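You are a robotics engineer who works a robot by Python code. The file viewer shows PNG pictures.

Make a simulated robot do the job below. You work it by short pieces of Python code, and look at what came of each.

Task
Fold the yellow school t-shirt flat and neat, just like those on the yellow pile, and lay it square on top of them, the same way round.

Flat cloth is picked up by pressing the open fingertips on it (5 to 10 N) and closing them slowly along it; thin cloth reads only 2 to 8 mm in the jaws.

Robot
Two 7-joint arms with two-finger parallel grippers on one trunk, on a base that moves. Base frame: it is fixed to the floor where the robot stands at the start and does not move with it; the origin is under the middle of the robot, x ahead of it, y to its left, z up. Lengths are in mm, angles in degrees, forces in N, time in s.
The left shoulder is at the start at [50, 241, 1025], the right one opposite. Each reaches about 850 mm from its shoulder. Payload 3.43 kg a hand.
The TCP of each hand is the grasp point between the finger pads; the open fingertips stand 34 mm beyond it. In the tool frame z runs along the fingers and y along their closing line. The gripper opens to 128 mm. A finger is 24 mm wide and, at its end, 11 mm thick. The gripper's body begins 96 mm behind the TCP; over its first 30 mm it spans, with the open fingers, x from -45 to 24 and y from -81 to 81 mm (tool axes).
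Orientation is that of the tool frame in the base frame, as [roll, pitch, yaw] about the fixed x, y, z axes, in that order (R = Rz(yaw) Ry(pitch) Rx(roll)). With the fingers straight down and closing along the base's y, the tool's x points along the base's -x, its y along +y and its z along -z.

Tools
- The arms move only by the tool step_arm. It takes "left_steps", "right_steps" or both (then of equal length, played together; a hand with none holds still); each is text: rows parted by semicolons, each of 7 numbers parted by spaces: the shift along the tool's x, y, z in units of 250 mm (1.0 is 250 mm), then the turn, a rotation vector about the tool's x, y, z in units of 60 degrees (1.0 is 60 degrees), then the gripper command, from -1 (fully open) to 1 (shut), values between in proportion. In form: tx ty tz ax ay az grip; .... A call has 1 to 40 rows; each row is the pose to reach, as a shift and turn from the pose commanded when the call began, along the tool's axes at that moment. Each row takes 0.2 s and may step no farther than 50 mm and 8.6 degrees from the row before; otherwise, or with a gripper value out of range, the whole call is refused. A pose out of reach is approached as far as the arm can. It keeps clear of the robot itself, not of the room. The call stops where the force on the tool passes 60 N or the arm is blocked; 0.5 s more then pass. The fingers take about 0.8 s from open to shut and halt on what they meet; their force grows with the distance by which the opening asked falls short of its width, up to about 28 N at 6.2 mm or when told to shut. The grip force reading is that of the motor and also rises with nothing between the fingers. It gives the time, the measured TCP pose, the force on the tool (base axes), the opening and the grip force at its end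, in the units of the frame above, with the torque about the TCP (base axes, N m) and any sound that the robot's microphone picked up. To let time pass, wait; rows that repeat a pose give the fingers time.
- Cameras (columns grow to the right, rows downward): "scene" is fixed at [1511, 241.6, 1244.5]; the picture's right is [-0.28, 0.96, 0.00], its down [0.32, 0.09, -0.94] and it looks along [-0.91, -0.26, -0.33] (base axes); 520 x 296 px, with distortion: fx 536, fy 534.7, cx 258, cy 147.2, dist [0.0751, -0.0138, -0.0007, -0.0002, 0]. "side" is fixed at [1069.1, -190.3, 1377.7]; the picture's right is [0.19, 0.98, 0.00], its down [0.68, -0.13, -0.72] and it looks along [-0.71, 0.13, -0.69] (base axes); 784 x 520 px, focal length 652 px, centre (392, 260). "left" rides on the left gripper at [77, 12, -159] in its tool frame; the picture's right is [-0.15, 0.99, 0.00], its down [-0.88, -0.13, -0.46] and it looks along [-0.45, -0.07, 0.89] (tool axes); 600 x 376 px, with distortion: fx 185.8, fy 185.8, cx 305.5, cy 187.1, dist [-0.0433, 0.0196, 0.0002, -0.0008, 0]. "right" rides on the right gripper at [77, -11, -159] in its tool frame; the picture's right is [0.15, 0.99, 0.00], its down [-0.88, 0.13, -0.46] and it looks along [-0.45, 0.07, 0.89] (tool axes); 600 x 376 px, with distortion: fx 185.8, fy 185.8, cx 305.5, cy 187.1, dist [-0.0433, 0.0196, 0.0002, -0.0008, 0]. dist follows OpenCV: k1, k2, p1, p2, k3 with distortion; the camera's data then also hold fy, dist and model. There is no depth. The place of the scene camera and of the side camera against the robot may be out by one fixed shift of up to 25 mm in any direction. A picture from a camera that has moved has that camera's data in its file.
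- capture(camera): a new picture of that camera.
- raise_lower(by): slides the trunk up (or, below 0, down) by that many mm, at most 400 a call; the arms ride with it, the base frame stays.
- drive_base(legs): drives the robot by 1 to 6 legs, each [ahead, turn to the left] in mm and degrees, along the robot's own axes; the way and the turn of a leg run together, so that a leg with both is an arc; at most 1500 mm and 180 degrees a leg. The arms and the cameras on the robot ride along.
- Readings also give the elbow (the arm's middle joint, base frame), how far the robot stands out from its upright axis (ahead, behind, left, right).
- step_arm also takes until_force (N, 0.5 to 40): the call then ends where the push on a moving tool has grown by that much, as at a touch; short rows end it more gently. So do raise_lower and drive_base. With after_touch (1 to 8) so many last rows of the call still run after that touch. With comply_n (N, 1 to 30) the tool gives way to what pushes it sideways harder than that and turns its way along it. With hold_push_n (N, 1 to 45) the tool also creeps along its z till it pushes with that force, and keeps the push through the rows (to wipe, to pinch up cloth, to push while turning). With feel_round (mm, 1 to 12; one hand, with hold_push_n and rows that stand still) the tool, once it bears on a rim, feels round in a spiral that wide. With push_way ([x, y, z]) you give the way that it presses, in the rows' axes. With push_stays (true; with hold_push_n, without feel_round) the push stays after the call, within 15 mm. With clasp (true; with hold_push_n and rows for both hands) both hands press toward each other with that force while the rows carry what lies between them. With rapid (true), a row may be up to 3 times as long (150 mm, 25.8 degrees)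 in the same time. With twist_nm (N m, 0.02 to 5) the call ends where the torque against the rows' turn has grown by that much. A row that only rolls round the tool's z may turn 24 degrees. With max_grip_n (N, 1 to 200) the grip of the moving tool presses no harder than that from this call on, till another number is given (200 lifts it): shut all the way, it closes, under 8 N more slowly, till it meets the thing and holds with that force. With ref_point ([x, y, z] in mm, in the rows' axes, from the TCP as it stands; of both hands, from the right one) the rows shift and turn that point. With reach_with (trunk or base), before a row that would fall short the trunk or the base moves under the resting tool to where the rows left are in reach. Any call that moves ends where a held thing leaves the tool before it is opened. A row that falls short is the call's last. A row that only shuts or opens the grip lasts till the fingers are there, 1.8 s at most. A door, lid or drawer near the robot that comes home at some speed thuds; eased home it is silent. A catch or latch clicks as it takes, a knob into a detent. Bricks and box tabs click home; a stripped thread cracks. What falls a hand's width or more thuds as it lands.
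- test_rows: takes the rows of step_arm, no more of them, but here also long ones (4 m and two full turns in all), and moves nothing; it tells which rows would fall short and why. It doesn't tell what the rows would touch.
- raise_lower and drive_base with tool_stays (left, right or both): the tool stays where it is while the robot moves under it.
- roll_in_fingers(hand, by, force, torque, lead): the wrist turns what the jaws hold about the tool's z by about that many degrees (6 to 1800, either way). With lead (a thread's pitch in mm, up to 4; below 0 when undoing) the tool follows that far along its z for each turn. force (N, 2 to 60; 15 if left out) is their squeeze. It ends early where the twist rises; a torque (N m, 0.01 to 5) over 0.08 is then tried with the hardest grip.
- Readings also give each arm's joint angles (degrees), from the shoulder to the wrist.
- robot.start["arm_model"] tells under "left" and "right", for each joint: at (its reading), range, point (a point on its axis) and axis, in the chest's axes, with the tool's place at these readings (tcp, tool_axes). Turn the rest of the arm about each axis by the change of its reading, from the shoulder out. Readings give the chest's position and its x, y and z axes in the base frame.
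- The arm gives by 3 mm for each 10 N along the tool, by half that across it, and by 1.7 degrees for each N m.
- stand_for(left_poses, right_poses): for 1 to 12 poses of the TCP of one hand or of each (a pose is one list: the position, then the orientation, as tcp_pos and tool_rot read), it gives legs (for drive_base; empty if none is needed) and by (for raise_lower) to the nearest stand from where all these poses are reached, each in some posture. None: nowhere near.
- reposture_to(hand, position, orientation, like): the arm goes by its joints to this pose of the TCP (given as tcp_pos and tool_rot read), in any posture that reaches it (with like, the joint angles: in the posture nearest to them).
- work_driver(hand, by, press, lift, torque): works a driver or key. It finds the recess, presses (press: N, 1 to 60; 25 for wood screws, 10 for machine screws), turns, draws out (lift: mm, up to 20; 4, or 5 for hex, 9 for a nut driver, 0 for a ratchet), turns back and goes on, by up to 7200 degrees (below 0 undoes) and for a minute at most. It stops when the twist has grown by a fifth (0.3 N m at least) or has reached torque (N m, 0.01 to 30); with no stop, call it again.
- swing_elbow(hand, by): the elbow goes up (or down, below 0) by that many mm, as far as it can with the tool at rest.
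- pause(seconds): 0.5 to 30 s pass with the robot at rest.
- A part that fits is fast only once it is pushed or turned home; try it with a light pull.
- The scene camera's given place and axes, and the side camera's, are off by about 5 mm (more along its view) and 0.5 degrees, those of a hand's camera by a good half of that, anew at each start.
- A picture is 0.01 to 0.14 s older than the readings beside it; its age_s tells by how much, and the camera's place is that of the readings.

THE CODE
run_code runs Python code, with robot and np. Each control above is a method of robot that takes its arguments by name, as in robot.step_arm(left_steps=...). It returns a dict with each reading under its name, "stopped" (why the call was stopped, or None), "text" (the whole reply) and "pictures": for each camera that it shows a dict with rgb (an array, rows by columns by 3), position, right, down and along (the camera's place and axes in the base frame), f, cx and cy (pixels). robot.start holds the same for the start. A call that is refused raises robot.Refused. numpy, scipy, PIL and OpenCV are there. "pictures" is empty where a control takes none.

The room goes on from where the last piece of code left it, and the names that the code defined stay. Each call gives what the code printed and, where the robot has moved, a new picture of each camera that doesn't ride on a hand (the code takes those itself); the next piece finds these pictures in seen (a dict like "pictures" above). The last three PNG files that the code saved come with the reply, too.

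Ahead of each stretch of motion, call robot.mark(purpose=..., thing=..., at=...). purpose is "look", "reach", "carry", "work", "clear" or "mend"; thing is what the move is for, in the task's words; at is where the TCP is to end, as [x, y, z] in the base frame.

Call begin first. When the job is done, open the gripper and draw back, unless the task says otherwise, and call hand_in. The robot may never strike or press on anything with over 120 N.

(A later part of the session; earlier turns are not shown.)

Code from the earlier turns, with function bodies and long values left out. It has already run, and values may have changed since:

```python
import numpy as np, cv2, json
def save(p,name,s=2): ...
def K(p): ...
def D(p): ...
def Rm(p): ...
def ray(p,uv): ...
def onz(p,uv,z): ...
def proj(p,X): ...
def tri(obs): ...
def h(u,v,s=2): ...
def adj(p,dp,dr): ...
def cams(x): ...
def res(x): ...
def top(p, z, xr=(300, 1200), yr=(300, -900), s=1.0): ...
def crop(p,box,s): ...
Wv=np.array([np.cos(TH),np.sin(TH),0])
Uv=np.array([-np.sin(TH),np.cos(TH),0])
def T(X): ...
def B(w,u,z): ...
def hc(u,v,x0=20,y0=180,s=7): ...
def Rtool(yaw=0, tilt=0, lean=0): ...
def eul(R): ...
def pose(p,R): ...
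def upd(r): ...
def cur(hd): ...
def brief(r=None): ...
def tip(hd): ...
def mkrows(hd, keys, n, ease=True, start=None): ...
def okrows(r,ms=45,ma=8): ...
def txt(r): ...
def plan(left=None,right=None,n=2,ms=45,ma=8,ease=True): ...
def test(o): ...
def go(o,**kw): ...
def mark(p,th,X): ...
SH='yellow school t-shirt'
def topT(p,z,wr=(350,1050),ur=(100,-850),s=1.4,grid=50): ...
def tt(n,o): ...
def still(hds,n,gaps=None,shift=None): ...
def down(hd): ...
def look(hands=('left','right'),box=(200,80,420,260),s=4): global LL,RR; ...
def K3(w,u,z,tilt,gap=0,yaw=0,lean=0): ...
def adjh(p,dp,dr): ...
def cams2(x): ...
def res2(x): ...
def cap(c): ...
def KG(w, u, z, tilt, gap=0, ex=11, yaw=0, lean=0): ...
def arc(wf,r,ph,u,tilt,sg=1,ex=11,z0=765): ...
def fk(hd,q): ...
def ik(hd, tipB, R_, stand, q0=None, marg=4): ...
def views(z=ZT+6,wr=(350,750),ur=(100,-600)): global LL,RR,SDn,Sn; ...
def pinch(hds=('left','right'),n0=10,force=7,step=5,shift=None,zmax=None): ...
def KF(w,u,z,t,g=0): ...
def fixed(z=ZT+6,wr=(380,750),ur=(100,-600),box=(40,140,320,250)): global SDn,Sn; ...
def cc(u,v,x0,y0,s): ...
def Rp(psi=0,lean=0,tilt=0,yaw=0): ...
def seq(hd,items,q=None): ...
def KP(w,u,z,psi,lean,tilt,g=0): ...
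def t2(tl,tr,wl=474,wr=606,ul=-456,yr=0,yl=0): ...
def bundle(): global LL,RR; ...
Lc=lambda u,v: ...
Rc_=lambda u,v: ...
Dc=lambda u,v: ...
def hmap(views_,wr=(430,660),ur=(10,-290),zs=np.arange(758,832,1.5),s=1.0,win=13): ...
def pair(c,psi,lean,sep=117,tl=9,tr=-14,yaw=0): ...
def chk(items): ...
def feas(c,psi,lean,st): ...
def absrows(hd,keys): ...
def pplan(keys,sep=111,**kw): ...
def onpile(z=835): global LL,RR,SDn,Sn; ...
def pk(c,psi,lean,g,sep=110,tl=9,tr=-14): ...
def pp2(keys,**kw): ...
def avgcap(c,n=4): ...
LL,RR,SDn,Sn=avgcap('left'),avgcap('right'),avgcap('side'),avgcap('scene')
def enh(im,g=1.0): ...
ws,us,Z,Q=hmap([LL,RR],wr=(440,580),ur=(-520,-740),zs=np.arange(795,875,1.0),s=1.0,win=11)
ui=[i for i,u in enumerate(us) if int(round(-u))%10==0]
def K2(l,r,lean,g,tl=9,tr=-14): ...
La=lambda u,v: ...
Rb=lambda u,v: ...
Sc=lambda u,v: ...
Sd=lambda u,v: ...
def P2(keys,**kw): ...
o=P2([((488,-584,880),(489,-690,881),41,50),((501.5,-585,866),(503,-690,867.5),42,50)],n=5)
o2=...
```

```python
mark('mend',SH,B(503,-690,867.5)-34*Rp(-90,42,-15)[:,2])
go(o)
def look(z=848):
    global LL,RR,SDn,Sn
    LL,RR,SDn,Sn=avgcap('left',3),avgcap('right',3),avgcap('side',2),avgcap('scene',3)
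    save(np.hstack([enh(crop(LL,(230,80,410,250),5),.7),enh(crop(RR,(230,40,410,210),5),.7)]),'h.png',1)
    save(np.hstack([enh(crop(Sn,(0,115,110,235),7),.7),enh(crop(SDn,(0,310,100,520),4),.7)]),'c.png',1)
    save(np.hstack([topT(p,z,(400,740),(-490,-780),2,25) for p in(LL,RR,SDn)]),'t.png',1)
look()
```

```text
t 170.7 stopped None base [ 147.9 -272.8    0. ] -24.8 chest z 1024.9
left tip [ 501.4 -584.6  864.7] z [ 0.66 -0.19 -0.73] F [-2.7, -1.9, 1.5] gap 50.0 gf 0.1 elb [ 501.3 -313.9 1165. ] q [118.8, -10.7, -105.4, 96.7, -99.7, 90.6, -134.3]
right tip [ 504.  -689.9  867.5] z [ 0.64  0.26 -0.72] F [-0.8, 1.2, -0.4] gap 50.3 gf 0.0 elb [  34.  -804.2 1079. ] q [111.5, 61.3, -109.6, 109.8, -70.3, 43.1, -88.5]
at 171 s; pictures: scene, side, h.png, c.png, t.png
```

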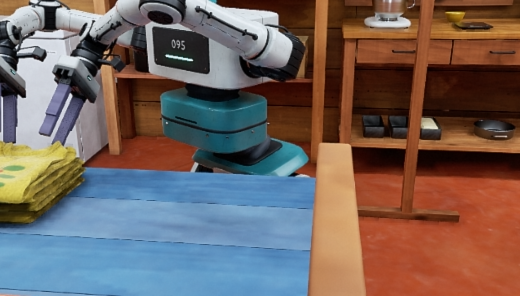

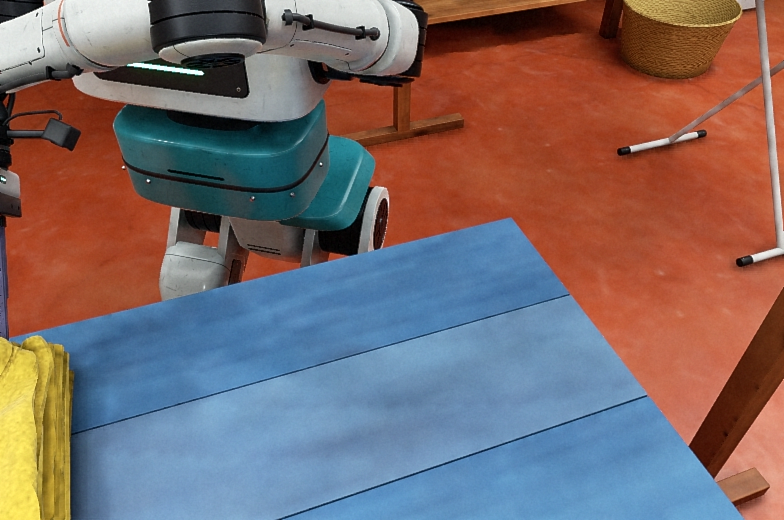

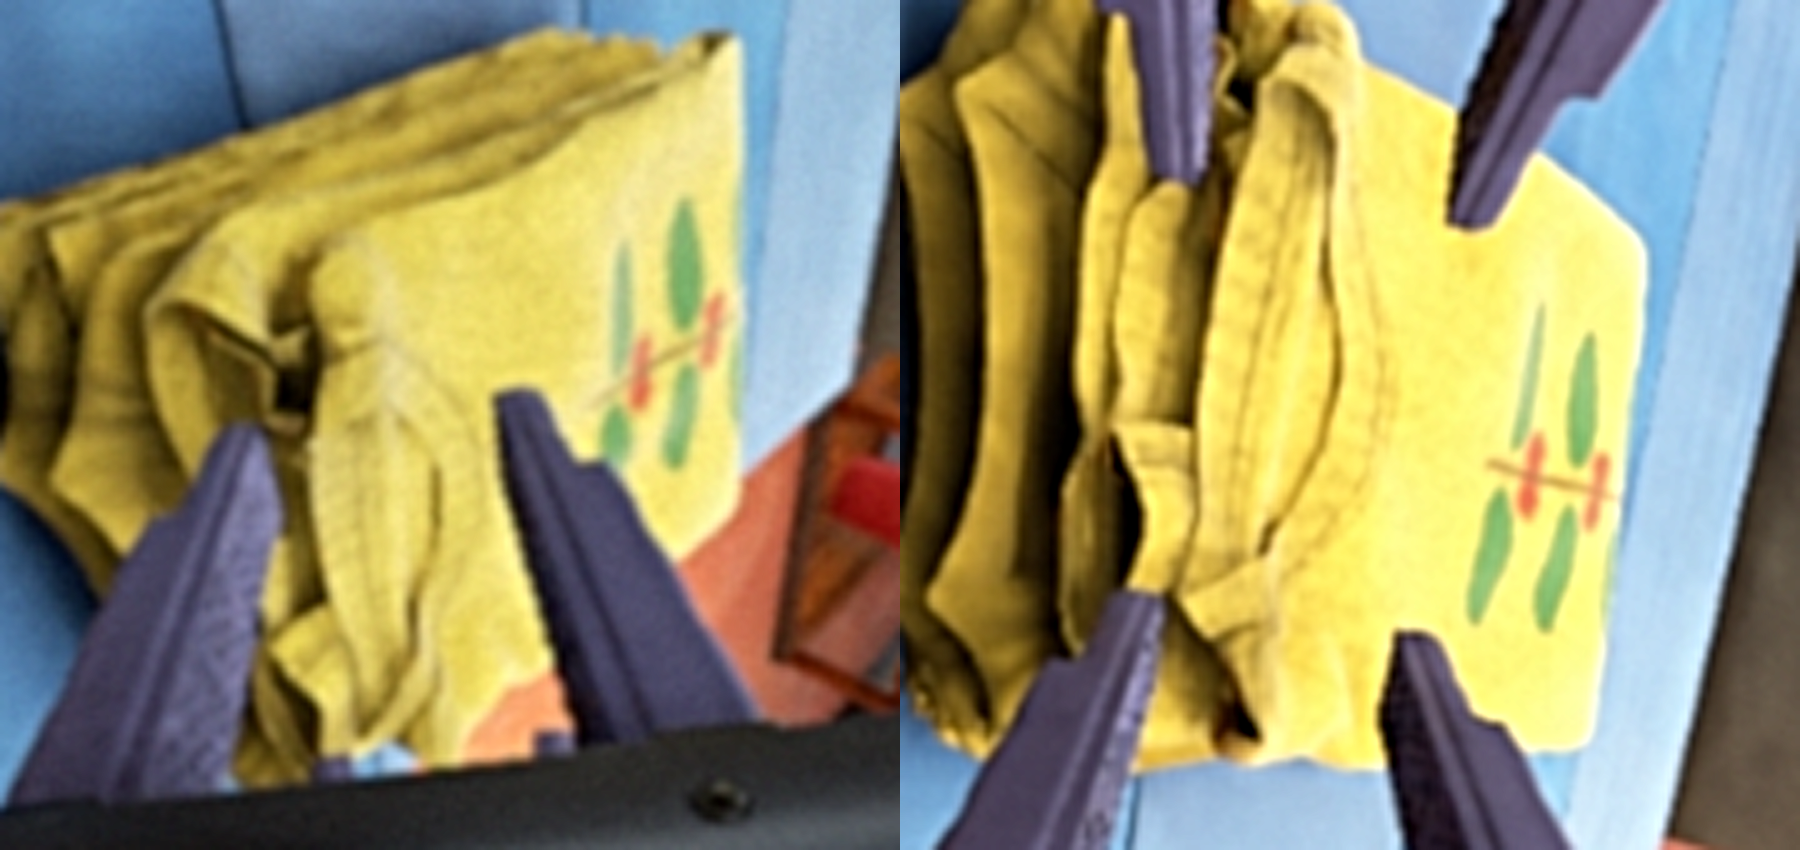

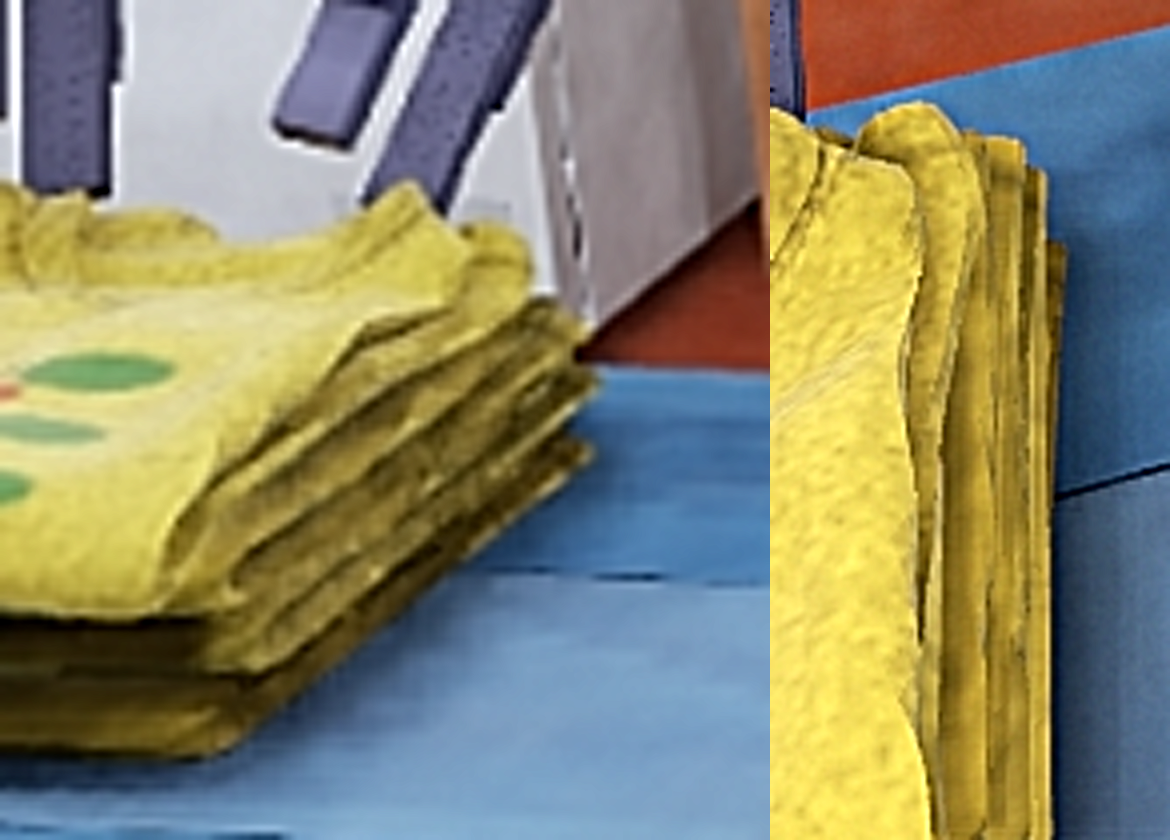

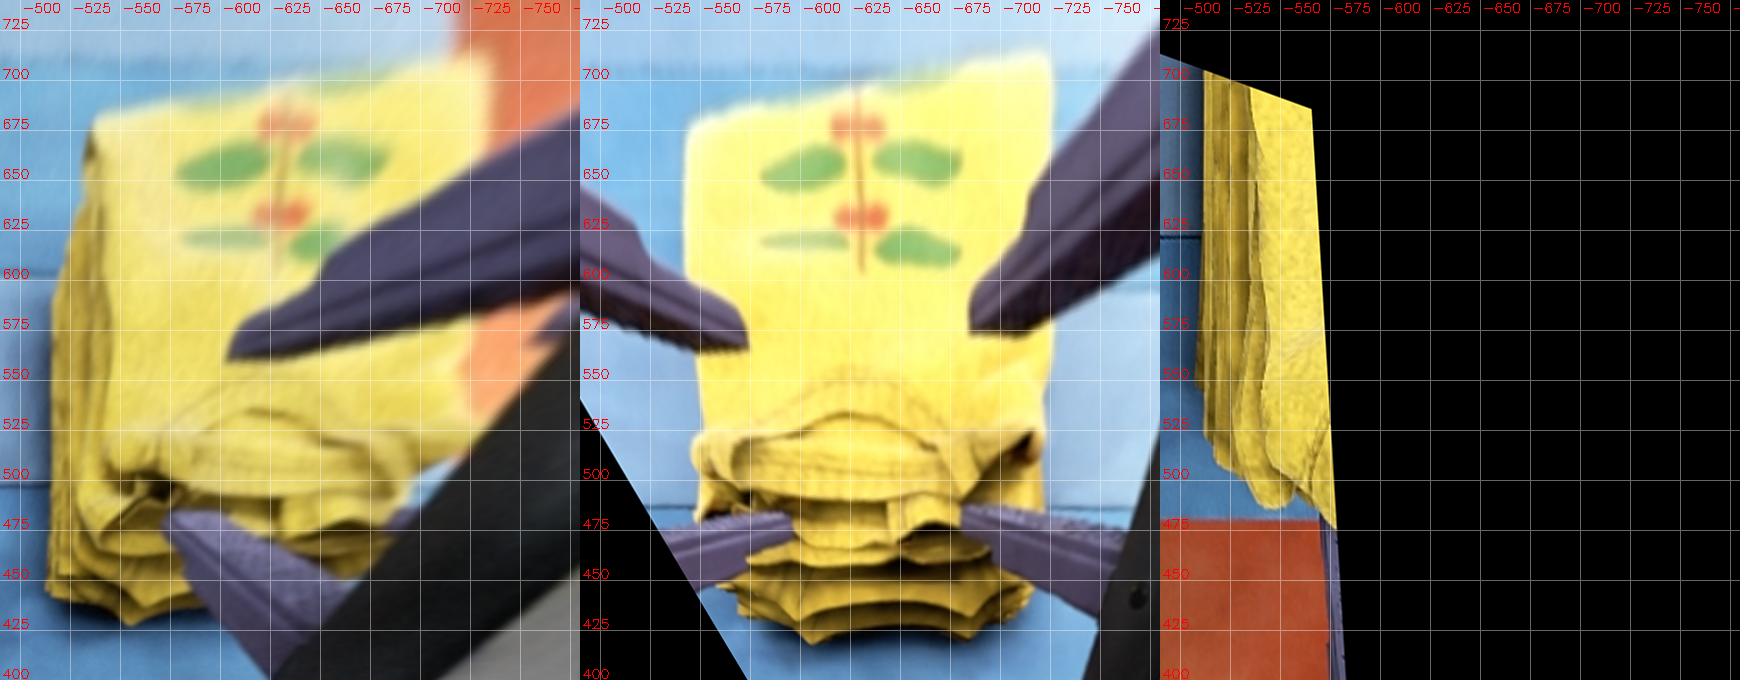

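```python
o=P2([((508,-590,864.5),(508.5,-691,863),42,50),((521.5,-592,849),(521.5,-691,848),42,50)],n=5)
test(o)
t=robot.test_rows(**{hd+'_steps':txt(r) for hd,r in o.items()})['text']
if 'every row' in t:
    mark('mend',SH,B(521.5,-691,848)-34*Rp(-90,42,-15)[:,2])
    go(o);look()
```

```text
5 rows: every row is in reach
t 172.1 stopped None base [ 147.9 -272.8    0. ] -24.8 chest z 1025.1
left tip [ 520.4 -592.4  850.3] z [ 0.65 -0.19 -0.73] F [-2.6, -2.6, 1.8] gap 50.0 gf 0.0 elb [ 509.3 -314.3 1156. ] q [116.9, -9.8, -108.0, 95.2, -102.2, 87.9, -136.0]
right tip [ 520.2 -690.7  851.8] z [ 0.65  0.26 -0.72] F [-4.2, 0.4, 6.2] gap 50.0 gf 0.0 elb [  49.9 -805.9 1075. ] q [108.6, 58.6, -109.8, 107.3, -71.2, 40.1, -89.1]
at 172 s; pictures: scene, side, h.png, c.png, t.png
```

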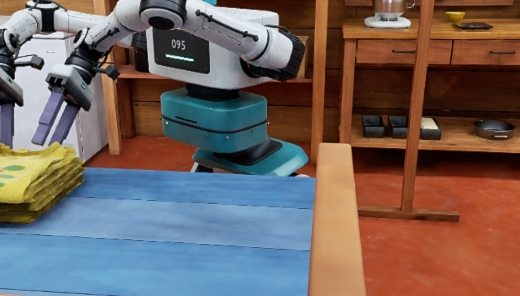

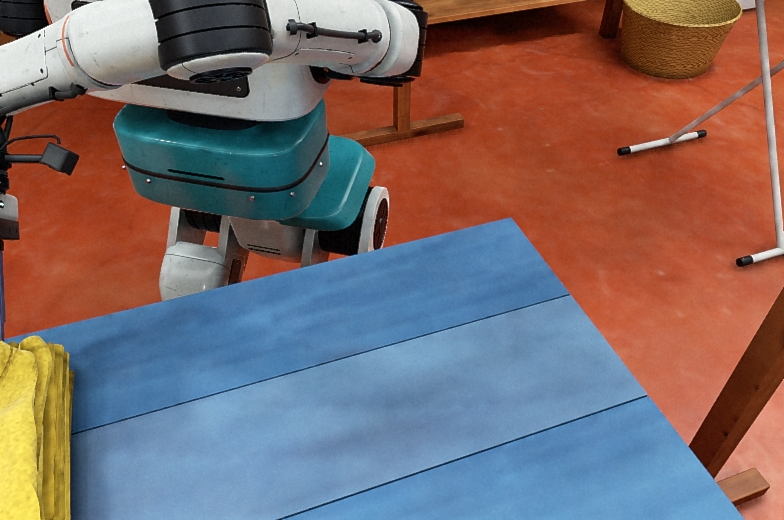

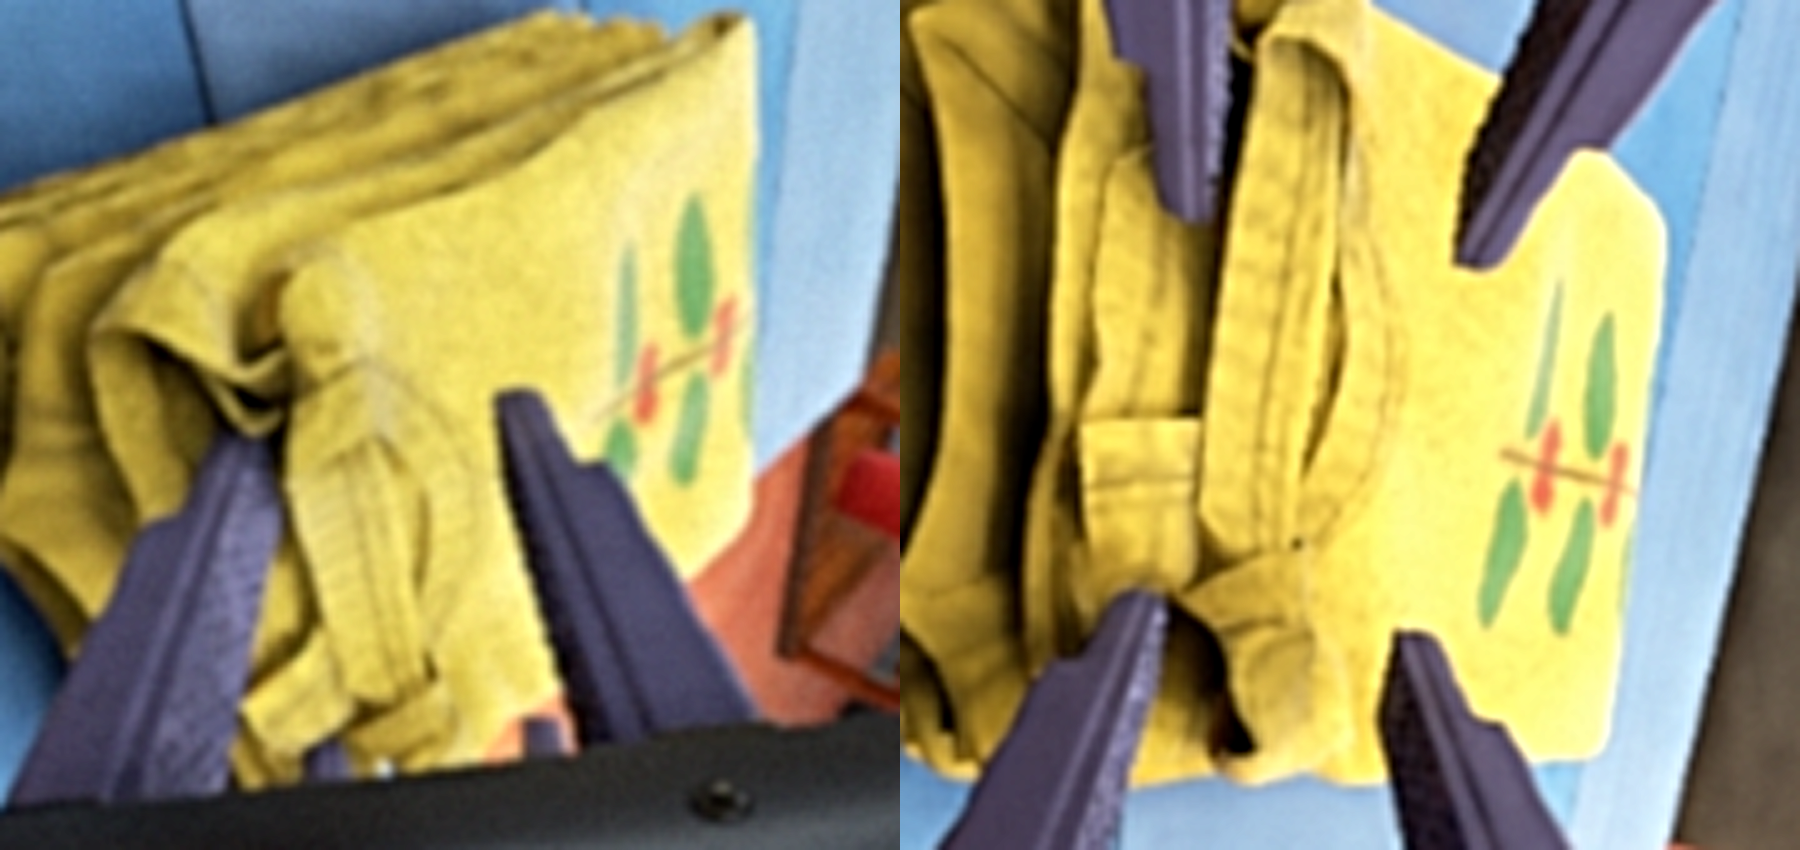

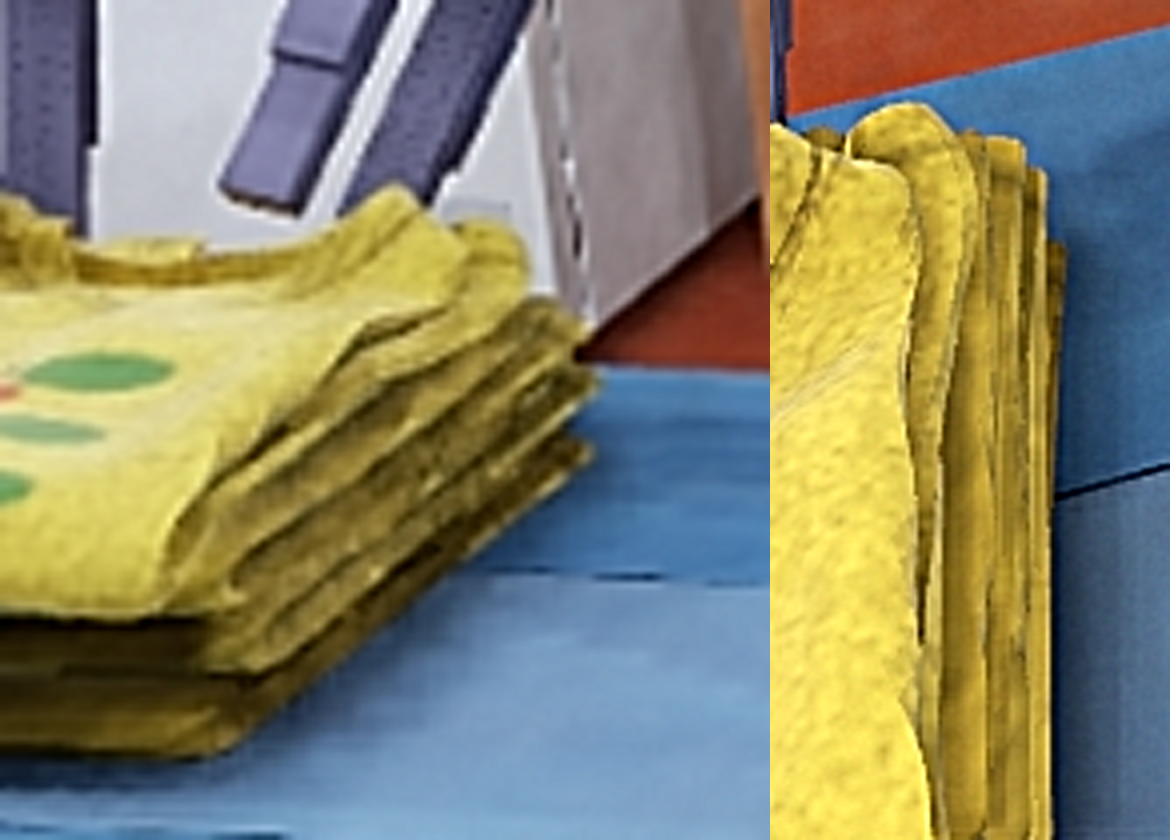

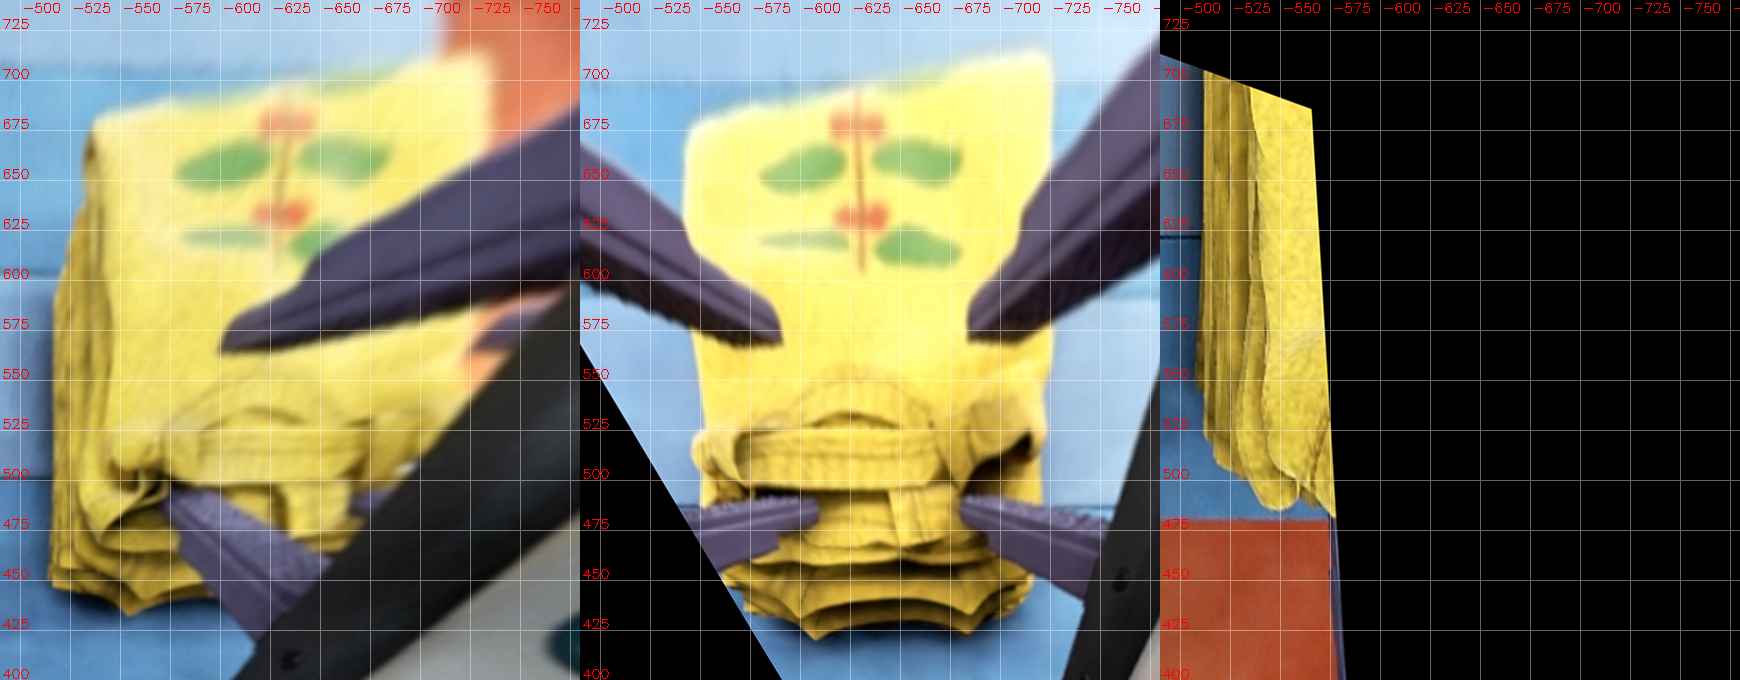

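```python
mark('mend',SH,B(506,-692,850)-34*Rp(-90,43,-15)[:,2])
oo={}
for hd,u,tl in(('left',-592,11),('right',-691,-15)):
    R_=Rp(-90,42,tl);z0=849 if hd=='left' else 848
    ks=[(B(521.5+.5*f,u,z0-(z0-844.5)*f),R_,50*(1-f)) for f in np.linspace(0,1,7)[1:]]
    ks+=[(B(522,u,844.5),R_,0)]*3
    ks+=[(B(522-16*f,u-1*f,844.5+6*f),Rp(-90,42+f,tl),0) for f in(.15,.45,.8,1)]
    oo[hd]=absrows(hd,ks)
test(oo);go(oo);look()
```

```text
13 rows: every row is in reach
t 180.9 stopped None base [ 147.9 -272.8    0. ] -24.8 chest z 1024.9
left tip [ 506.7 -592.9  849.3] z [ 0.67 -0.19 -0.71] F [-0.3, -0.7, 1.7] gap 4.4 gf 23.1 elb [ 497.8 -322.5 1156. ] q [117.2, -12.5, -107.8, 95.4, -102.2, 89.5, -133.3]
right tip [ 507.2 -692.4  847.4] z [ 0.66  0.26 -0.7 ] F [0.9, 2.4, -1.5] gap 4.1 gf 24.6 elb [  32.7 -806.  1069. ] q [108.2, 61.9, -110.1, 110.4, -73.1, 39.0, -88.9]
at 181 s; pictures: scene, side, h.png, c.png, t.png
```

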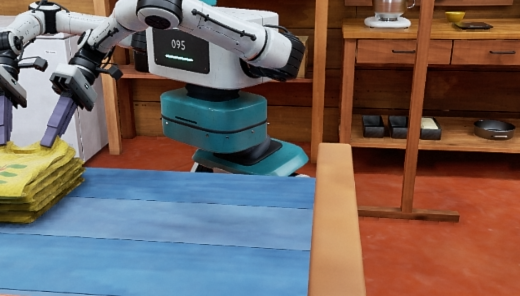

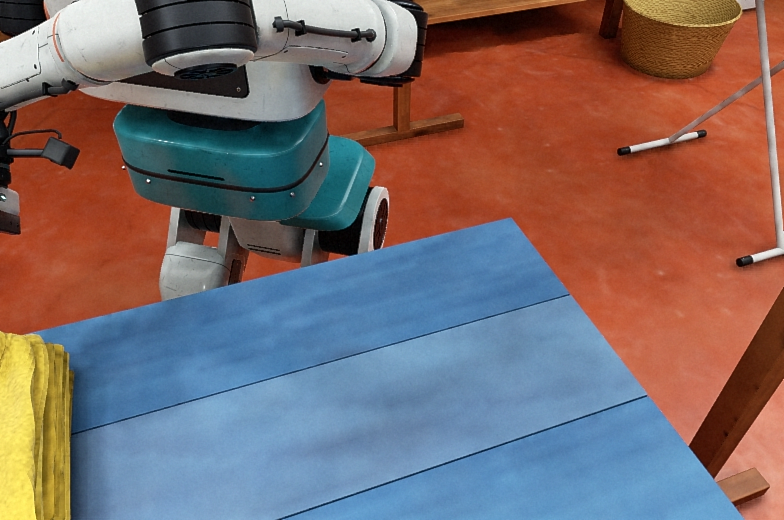

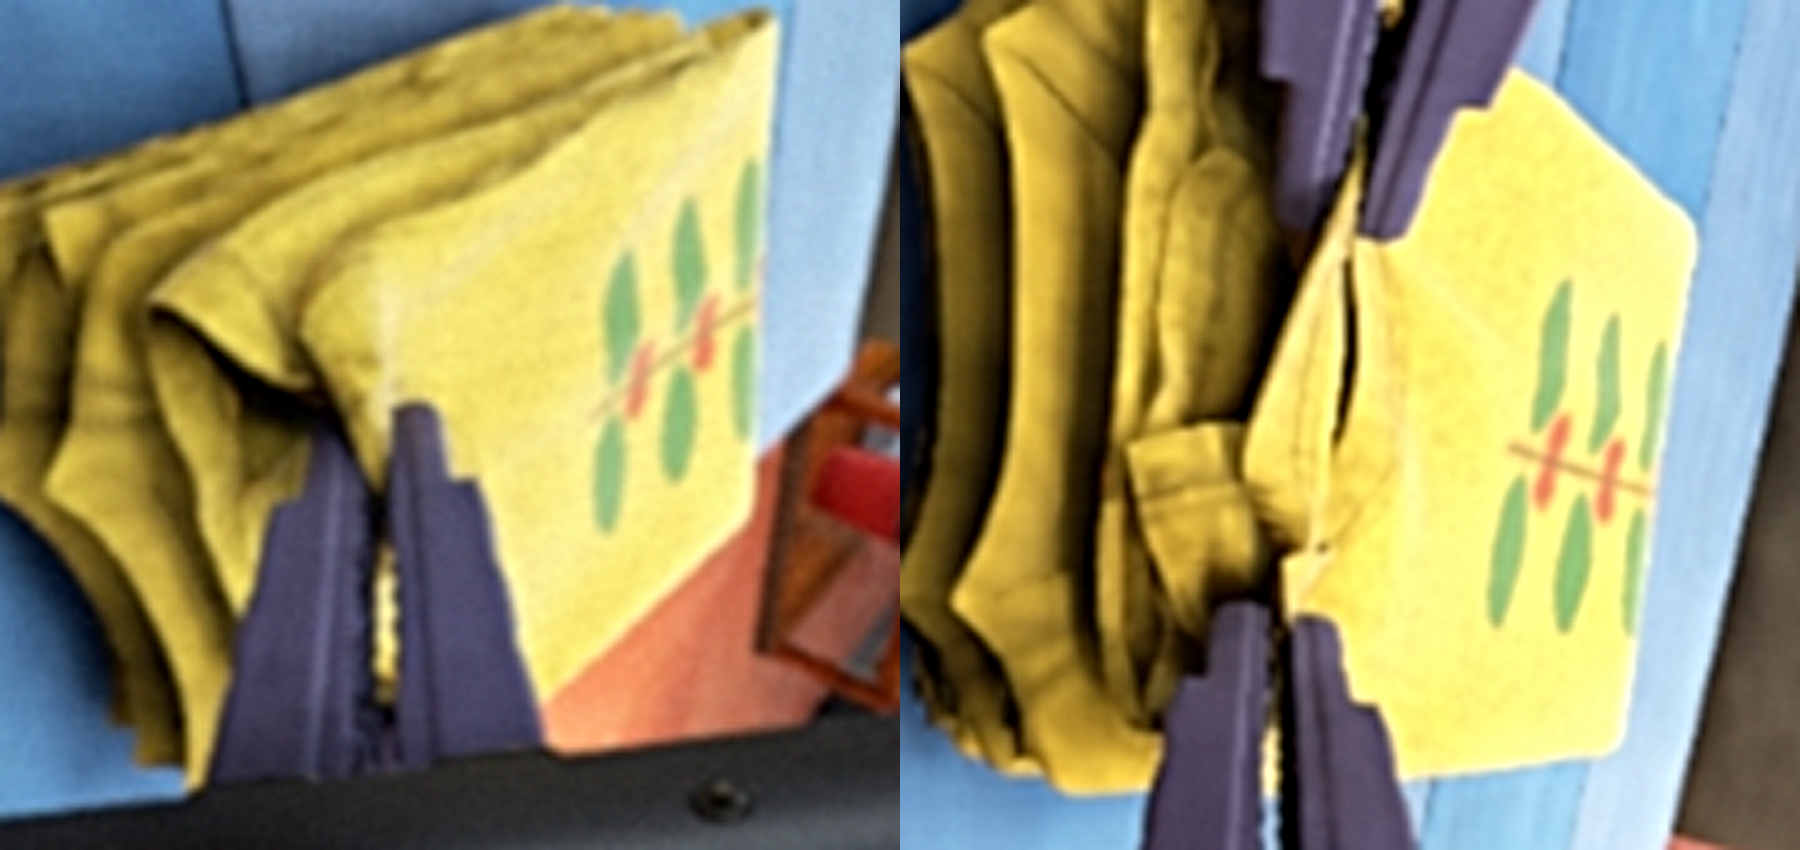

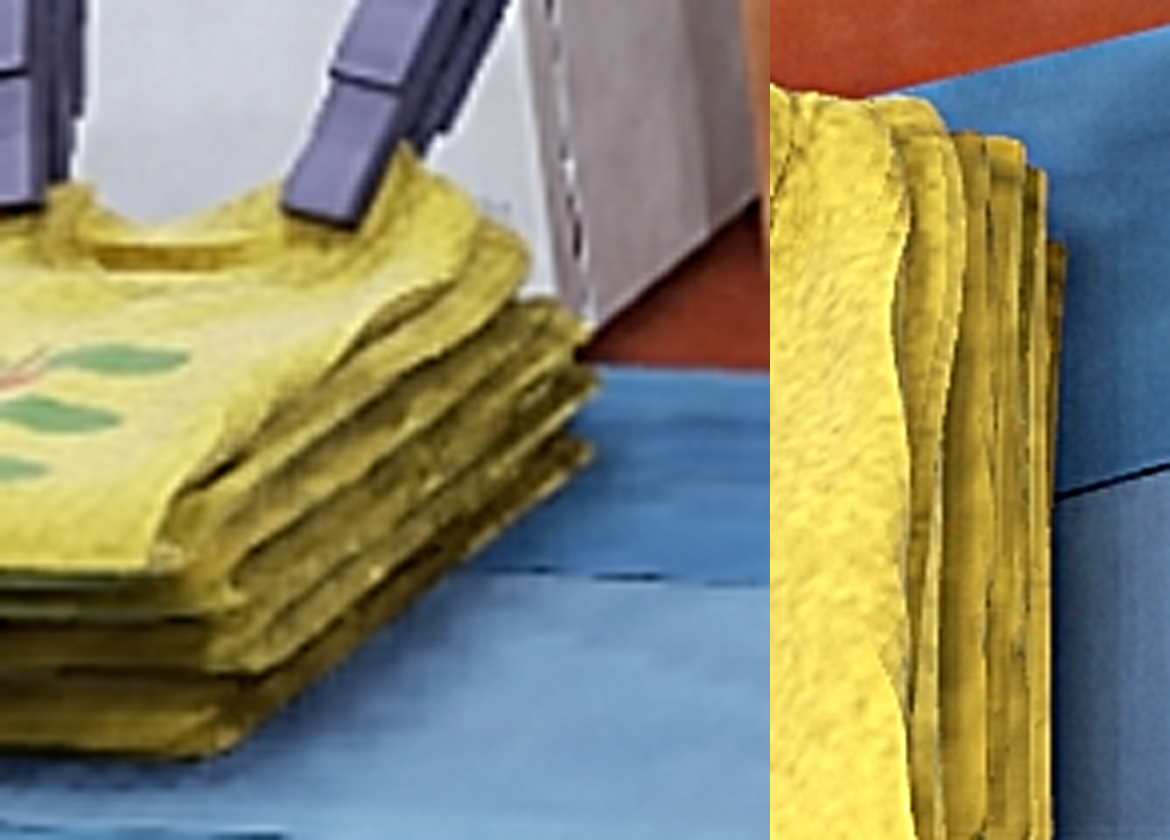

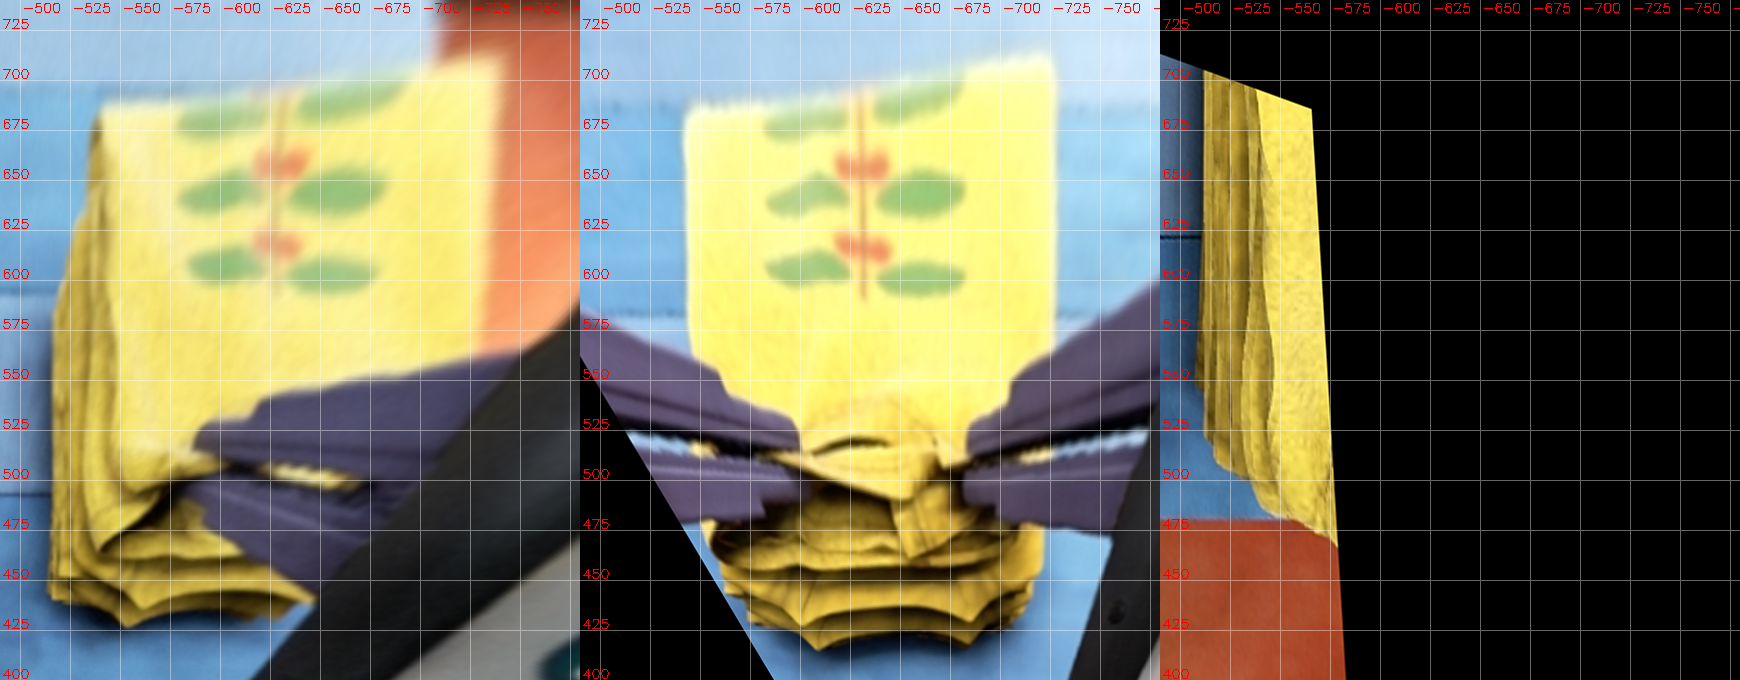

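```python
Lh=lambda u,v: cc(u,v,230,80,5); Rh=lambda u,v: cc(u-900,v,230,40,5); Sc=lambda u,v: cc(u,v,0,115,7); Sd=lambda u,v: cc(u-770,v,0,310,4)
tt('red1',[(LL,Lh(638,382)),(RR,Rh(1551,460))])
tt('red2',[(LL,Lh(706,338)),(RR,Rh(1609,480))])
tt('leaf L1',[(LL,Lh(621,310)),(RR,Rh(1552,355)),(Sn,Sc(127,360))])
tt('leaf L2',[(LL,Lh(688,260)),(RR,Rh(1606,385)),(Sn,Sc(65,413))])
tt('leaf R1',[(LL,Lh(609,475)),(RR,Rh(1508,550))])
tt('leaf R2',[(LL,Lh(678,428)),(RR,Rh(1574,565))])
tt('far right top',[(LL,Lh(755,515)),(RR,Rh(1620,745))])
tt('far left top',[(LL,Lh(776,12)),(RR,Rh(1693,222)),(Sn,Sc(150,565))])
tt('hem left corner',[(LL,Lh(150,303)),(Sn,Sc(520,260))])
tt('hem flap corner R',[(RR,Rh(1127,445)),(RR,Rh(1127,445))]) if False else None
save(np.hstack([enh(crop(LL,(200,60,420,260),4),.7),enh(crop(RR,(200,0,420,200),4),.7)]),'h.png',1)
```

```text
red1 [ 620.4 -630.5  845.6] [array([-0.2, -0. ]), array([0.2, 0. ])]
red2 [ 657.1 -630.6  848.1] [array([-0.3, -0. ]), array([0.3, 0. ])]
leaf L1 [ 607.5 -599.9  846. ] [array([-1. , -0.4]), array([-0., -2.]), array([-2. , -0.5])]
leaf L2 [ 643.9 -598.7  845.4] [array([-1.3, -0.3]), array([-0.1, -2.8]), array([-3.1, -0.8])]
leaf R1 [ 607.7 -659.3  844. ] [array([-0.1, -0. ]), array([0.1, 0. ])]
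leaf R2 [ 645.2 -660.   847.1] [array([-0.,  0.]), array([ 0., -0.])]
far right top [ 690.3 -721.4  857.9] [array([-0.5, -0.1]), array([0.5, 0.1])]
far left top [ 706.9 -536.5  835. ] [array([-1.2, -4.5]), array([-1.1,  3. ]), array([-0.9, -2.4])]
hem left corner [ 474.  -546.6  829.3] [array([-0.6, -0.6]), array([-0.4, -0.1])]
at 181 s; pictures: h.png
```

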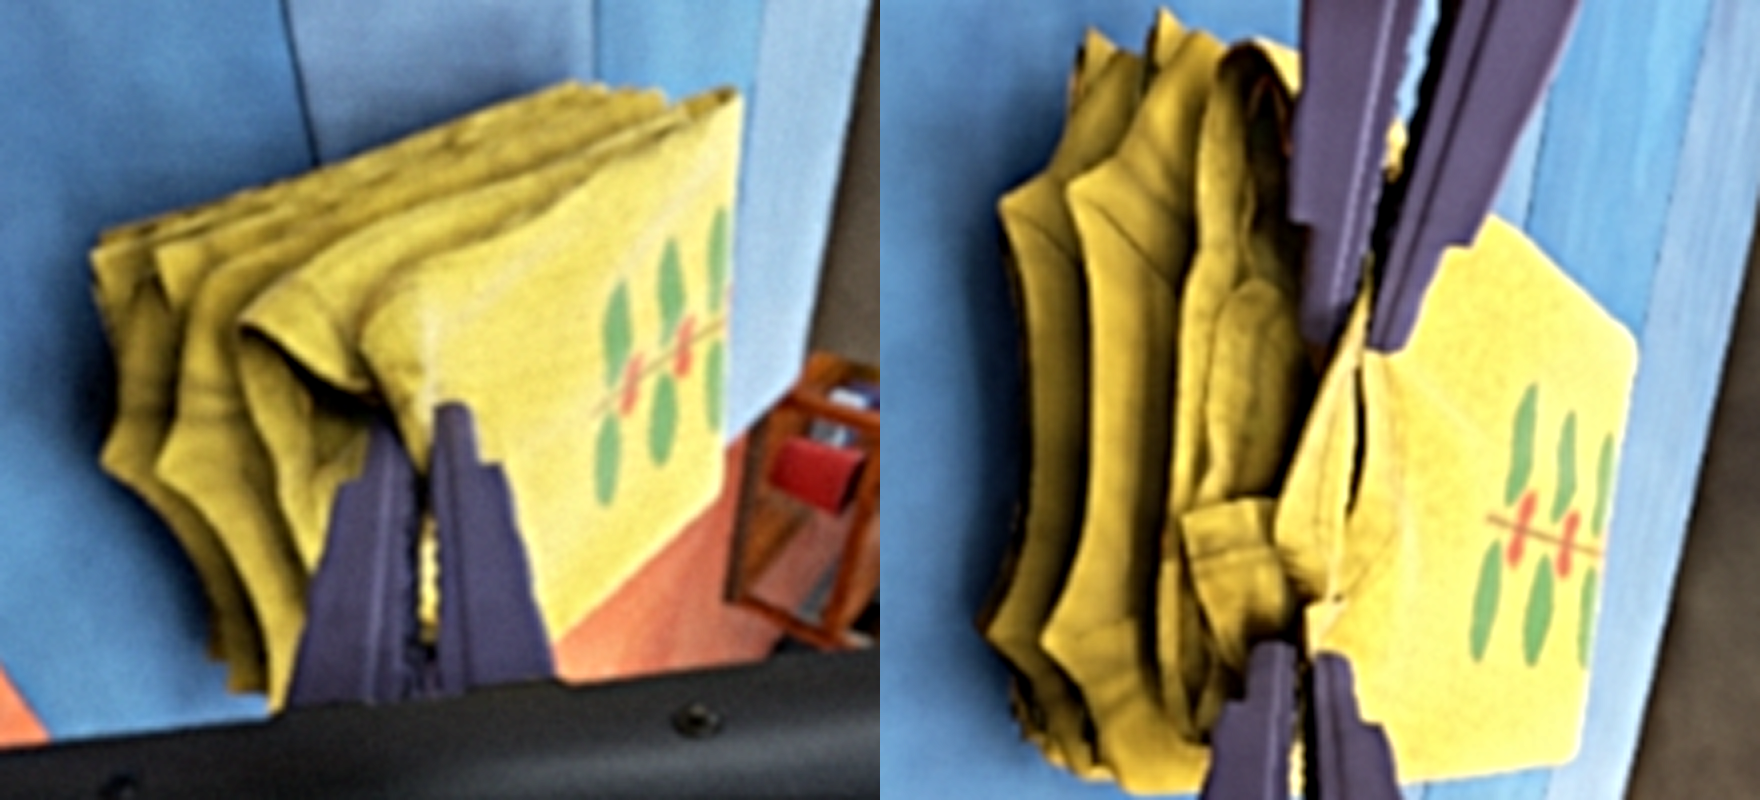

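```python
o=P2([((495,-594,850),(495,-693.5,850),44,0),((485.5,-595,844),(486,-694.5,844),45,0)],n=6)
test(o)
mark('mend',SH,B(486,-694.5,844)-34*Rp(-90,45,-15)[:,2])
go(o);look()
```

```text
6 rows: every row is in reach
t 182.9 stopped None base [ 147.9 -272.8    0. ] -24.8 chest z 1025.0
left tip [ 485.7 -595.1  844.8] z [ 0.7  -0.19 -0.69] F [0.0, -2.8, 1.1] gap 4.4 gf 23.6 elb [ 489.  -338.2 1139. ] q [114.0, -15.9, -105.6, 94.3, -104.9, 94.8, -131.6]
right tip [ 485.8 -694.2  843.8] z [ 0.68  0.26 -0.69] F [2.0, 2.1, -0.4] gap 4.1 gf 24.5 elb [   6.7 -803.6 1064. ] q [109.5, 66.8, -112.3, 114.5, -73.8, 37.4, -90.9]
at 183 s; pictures: scene, side, h.png, c.png, t.png
```

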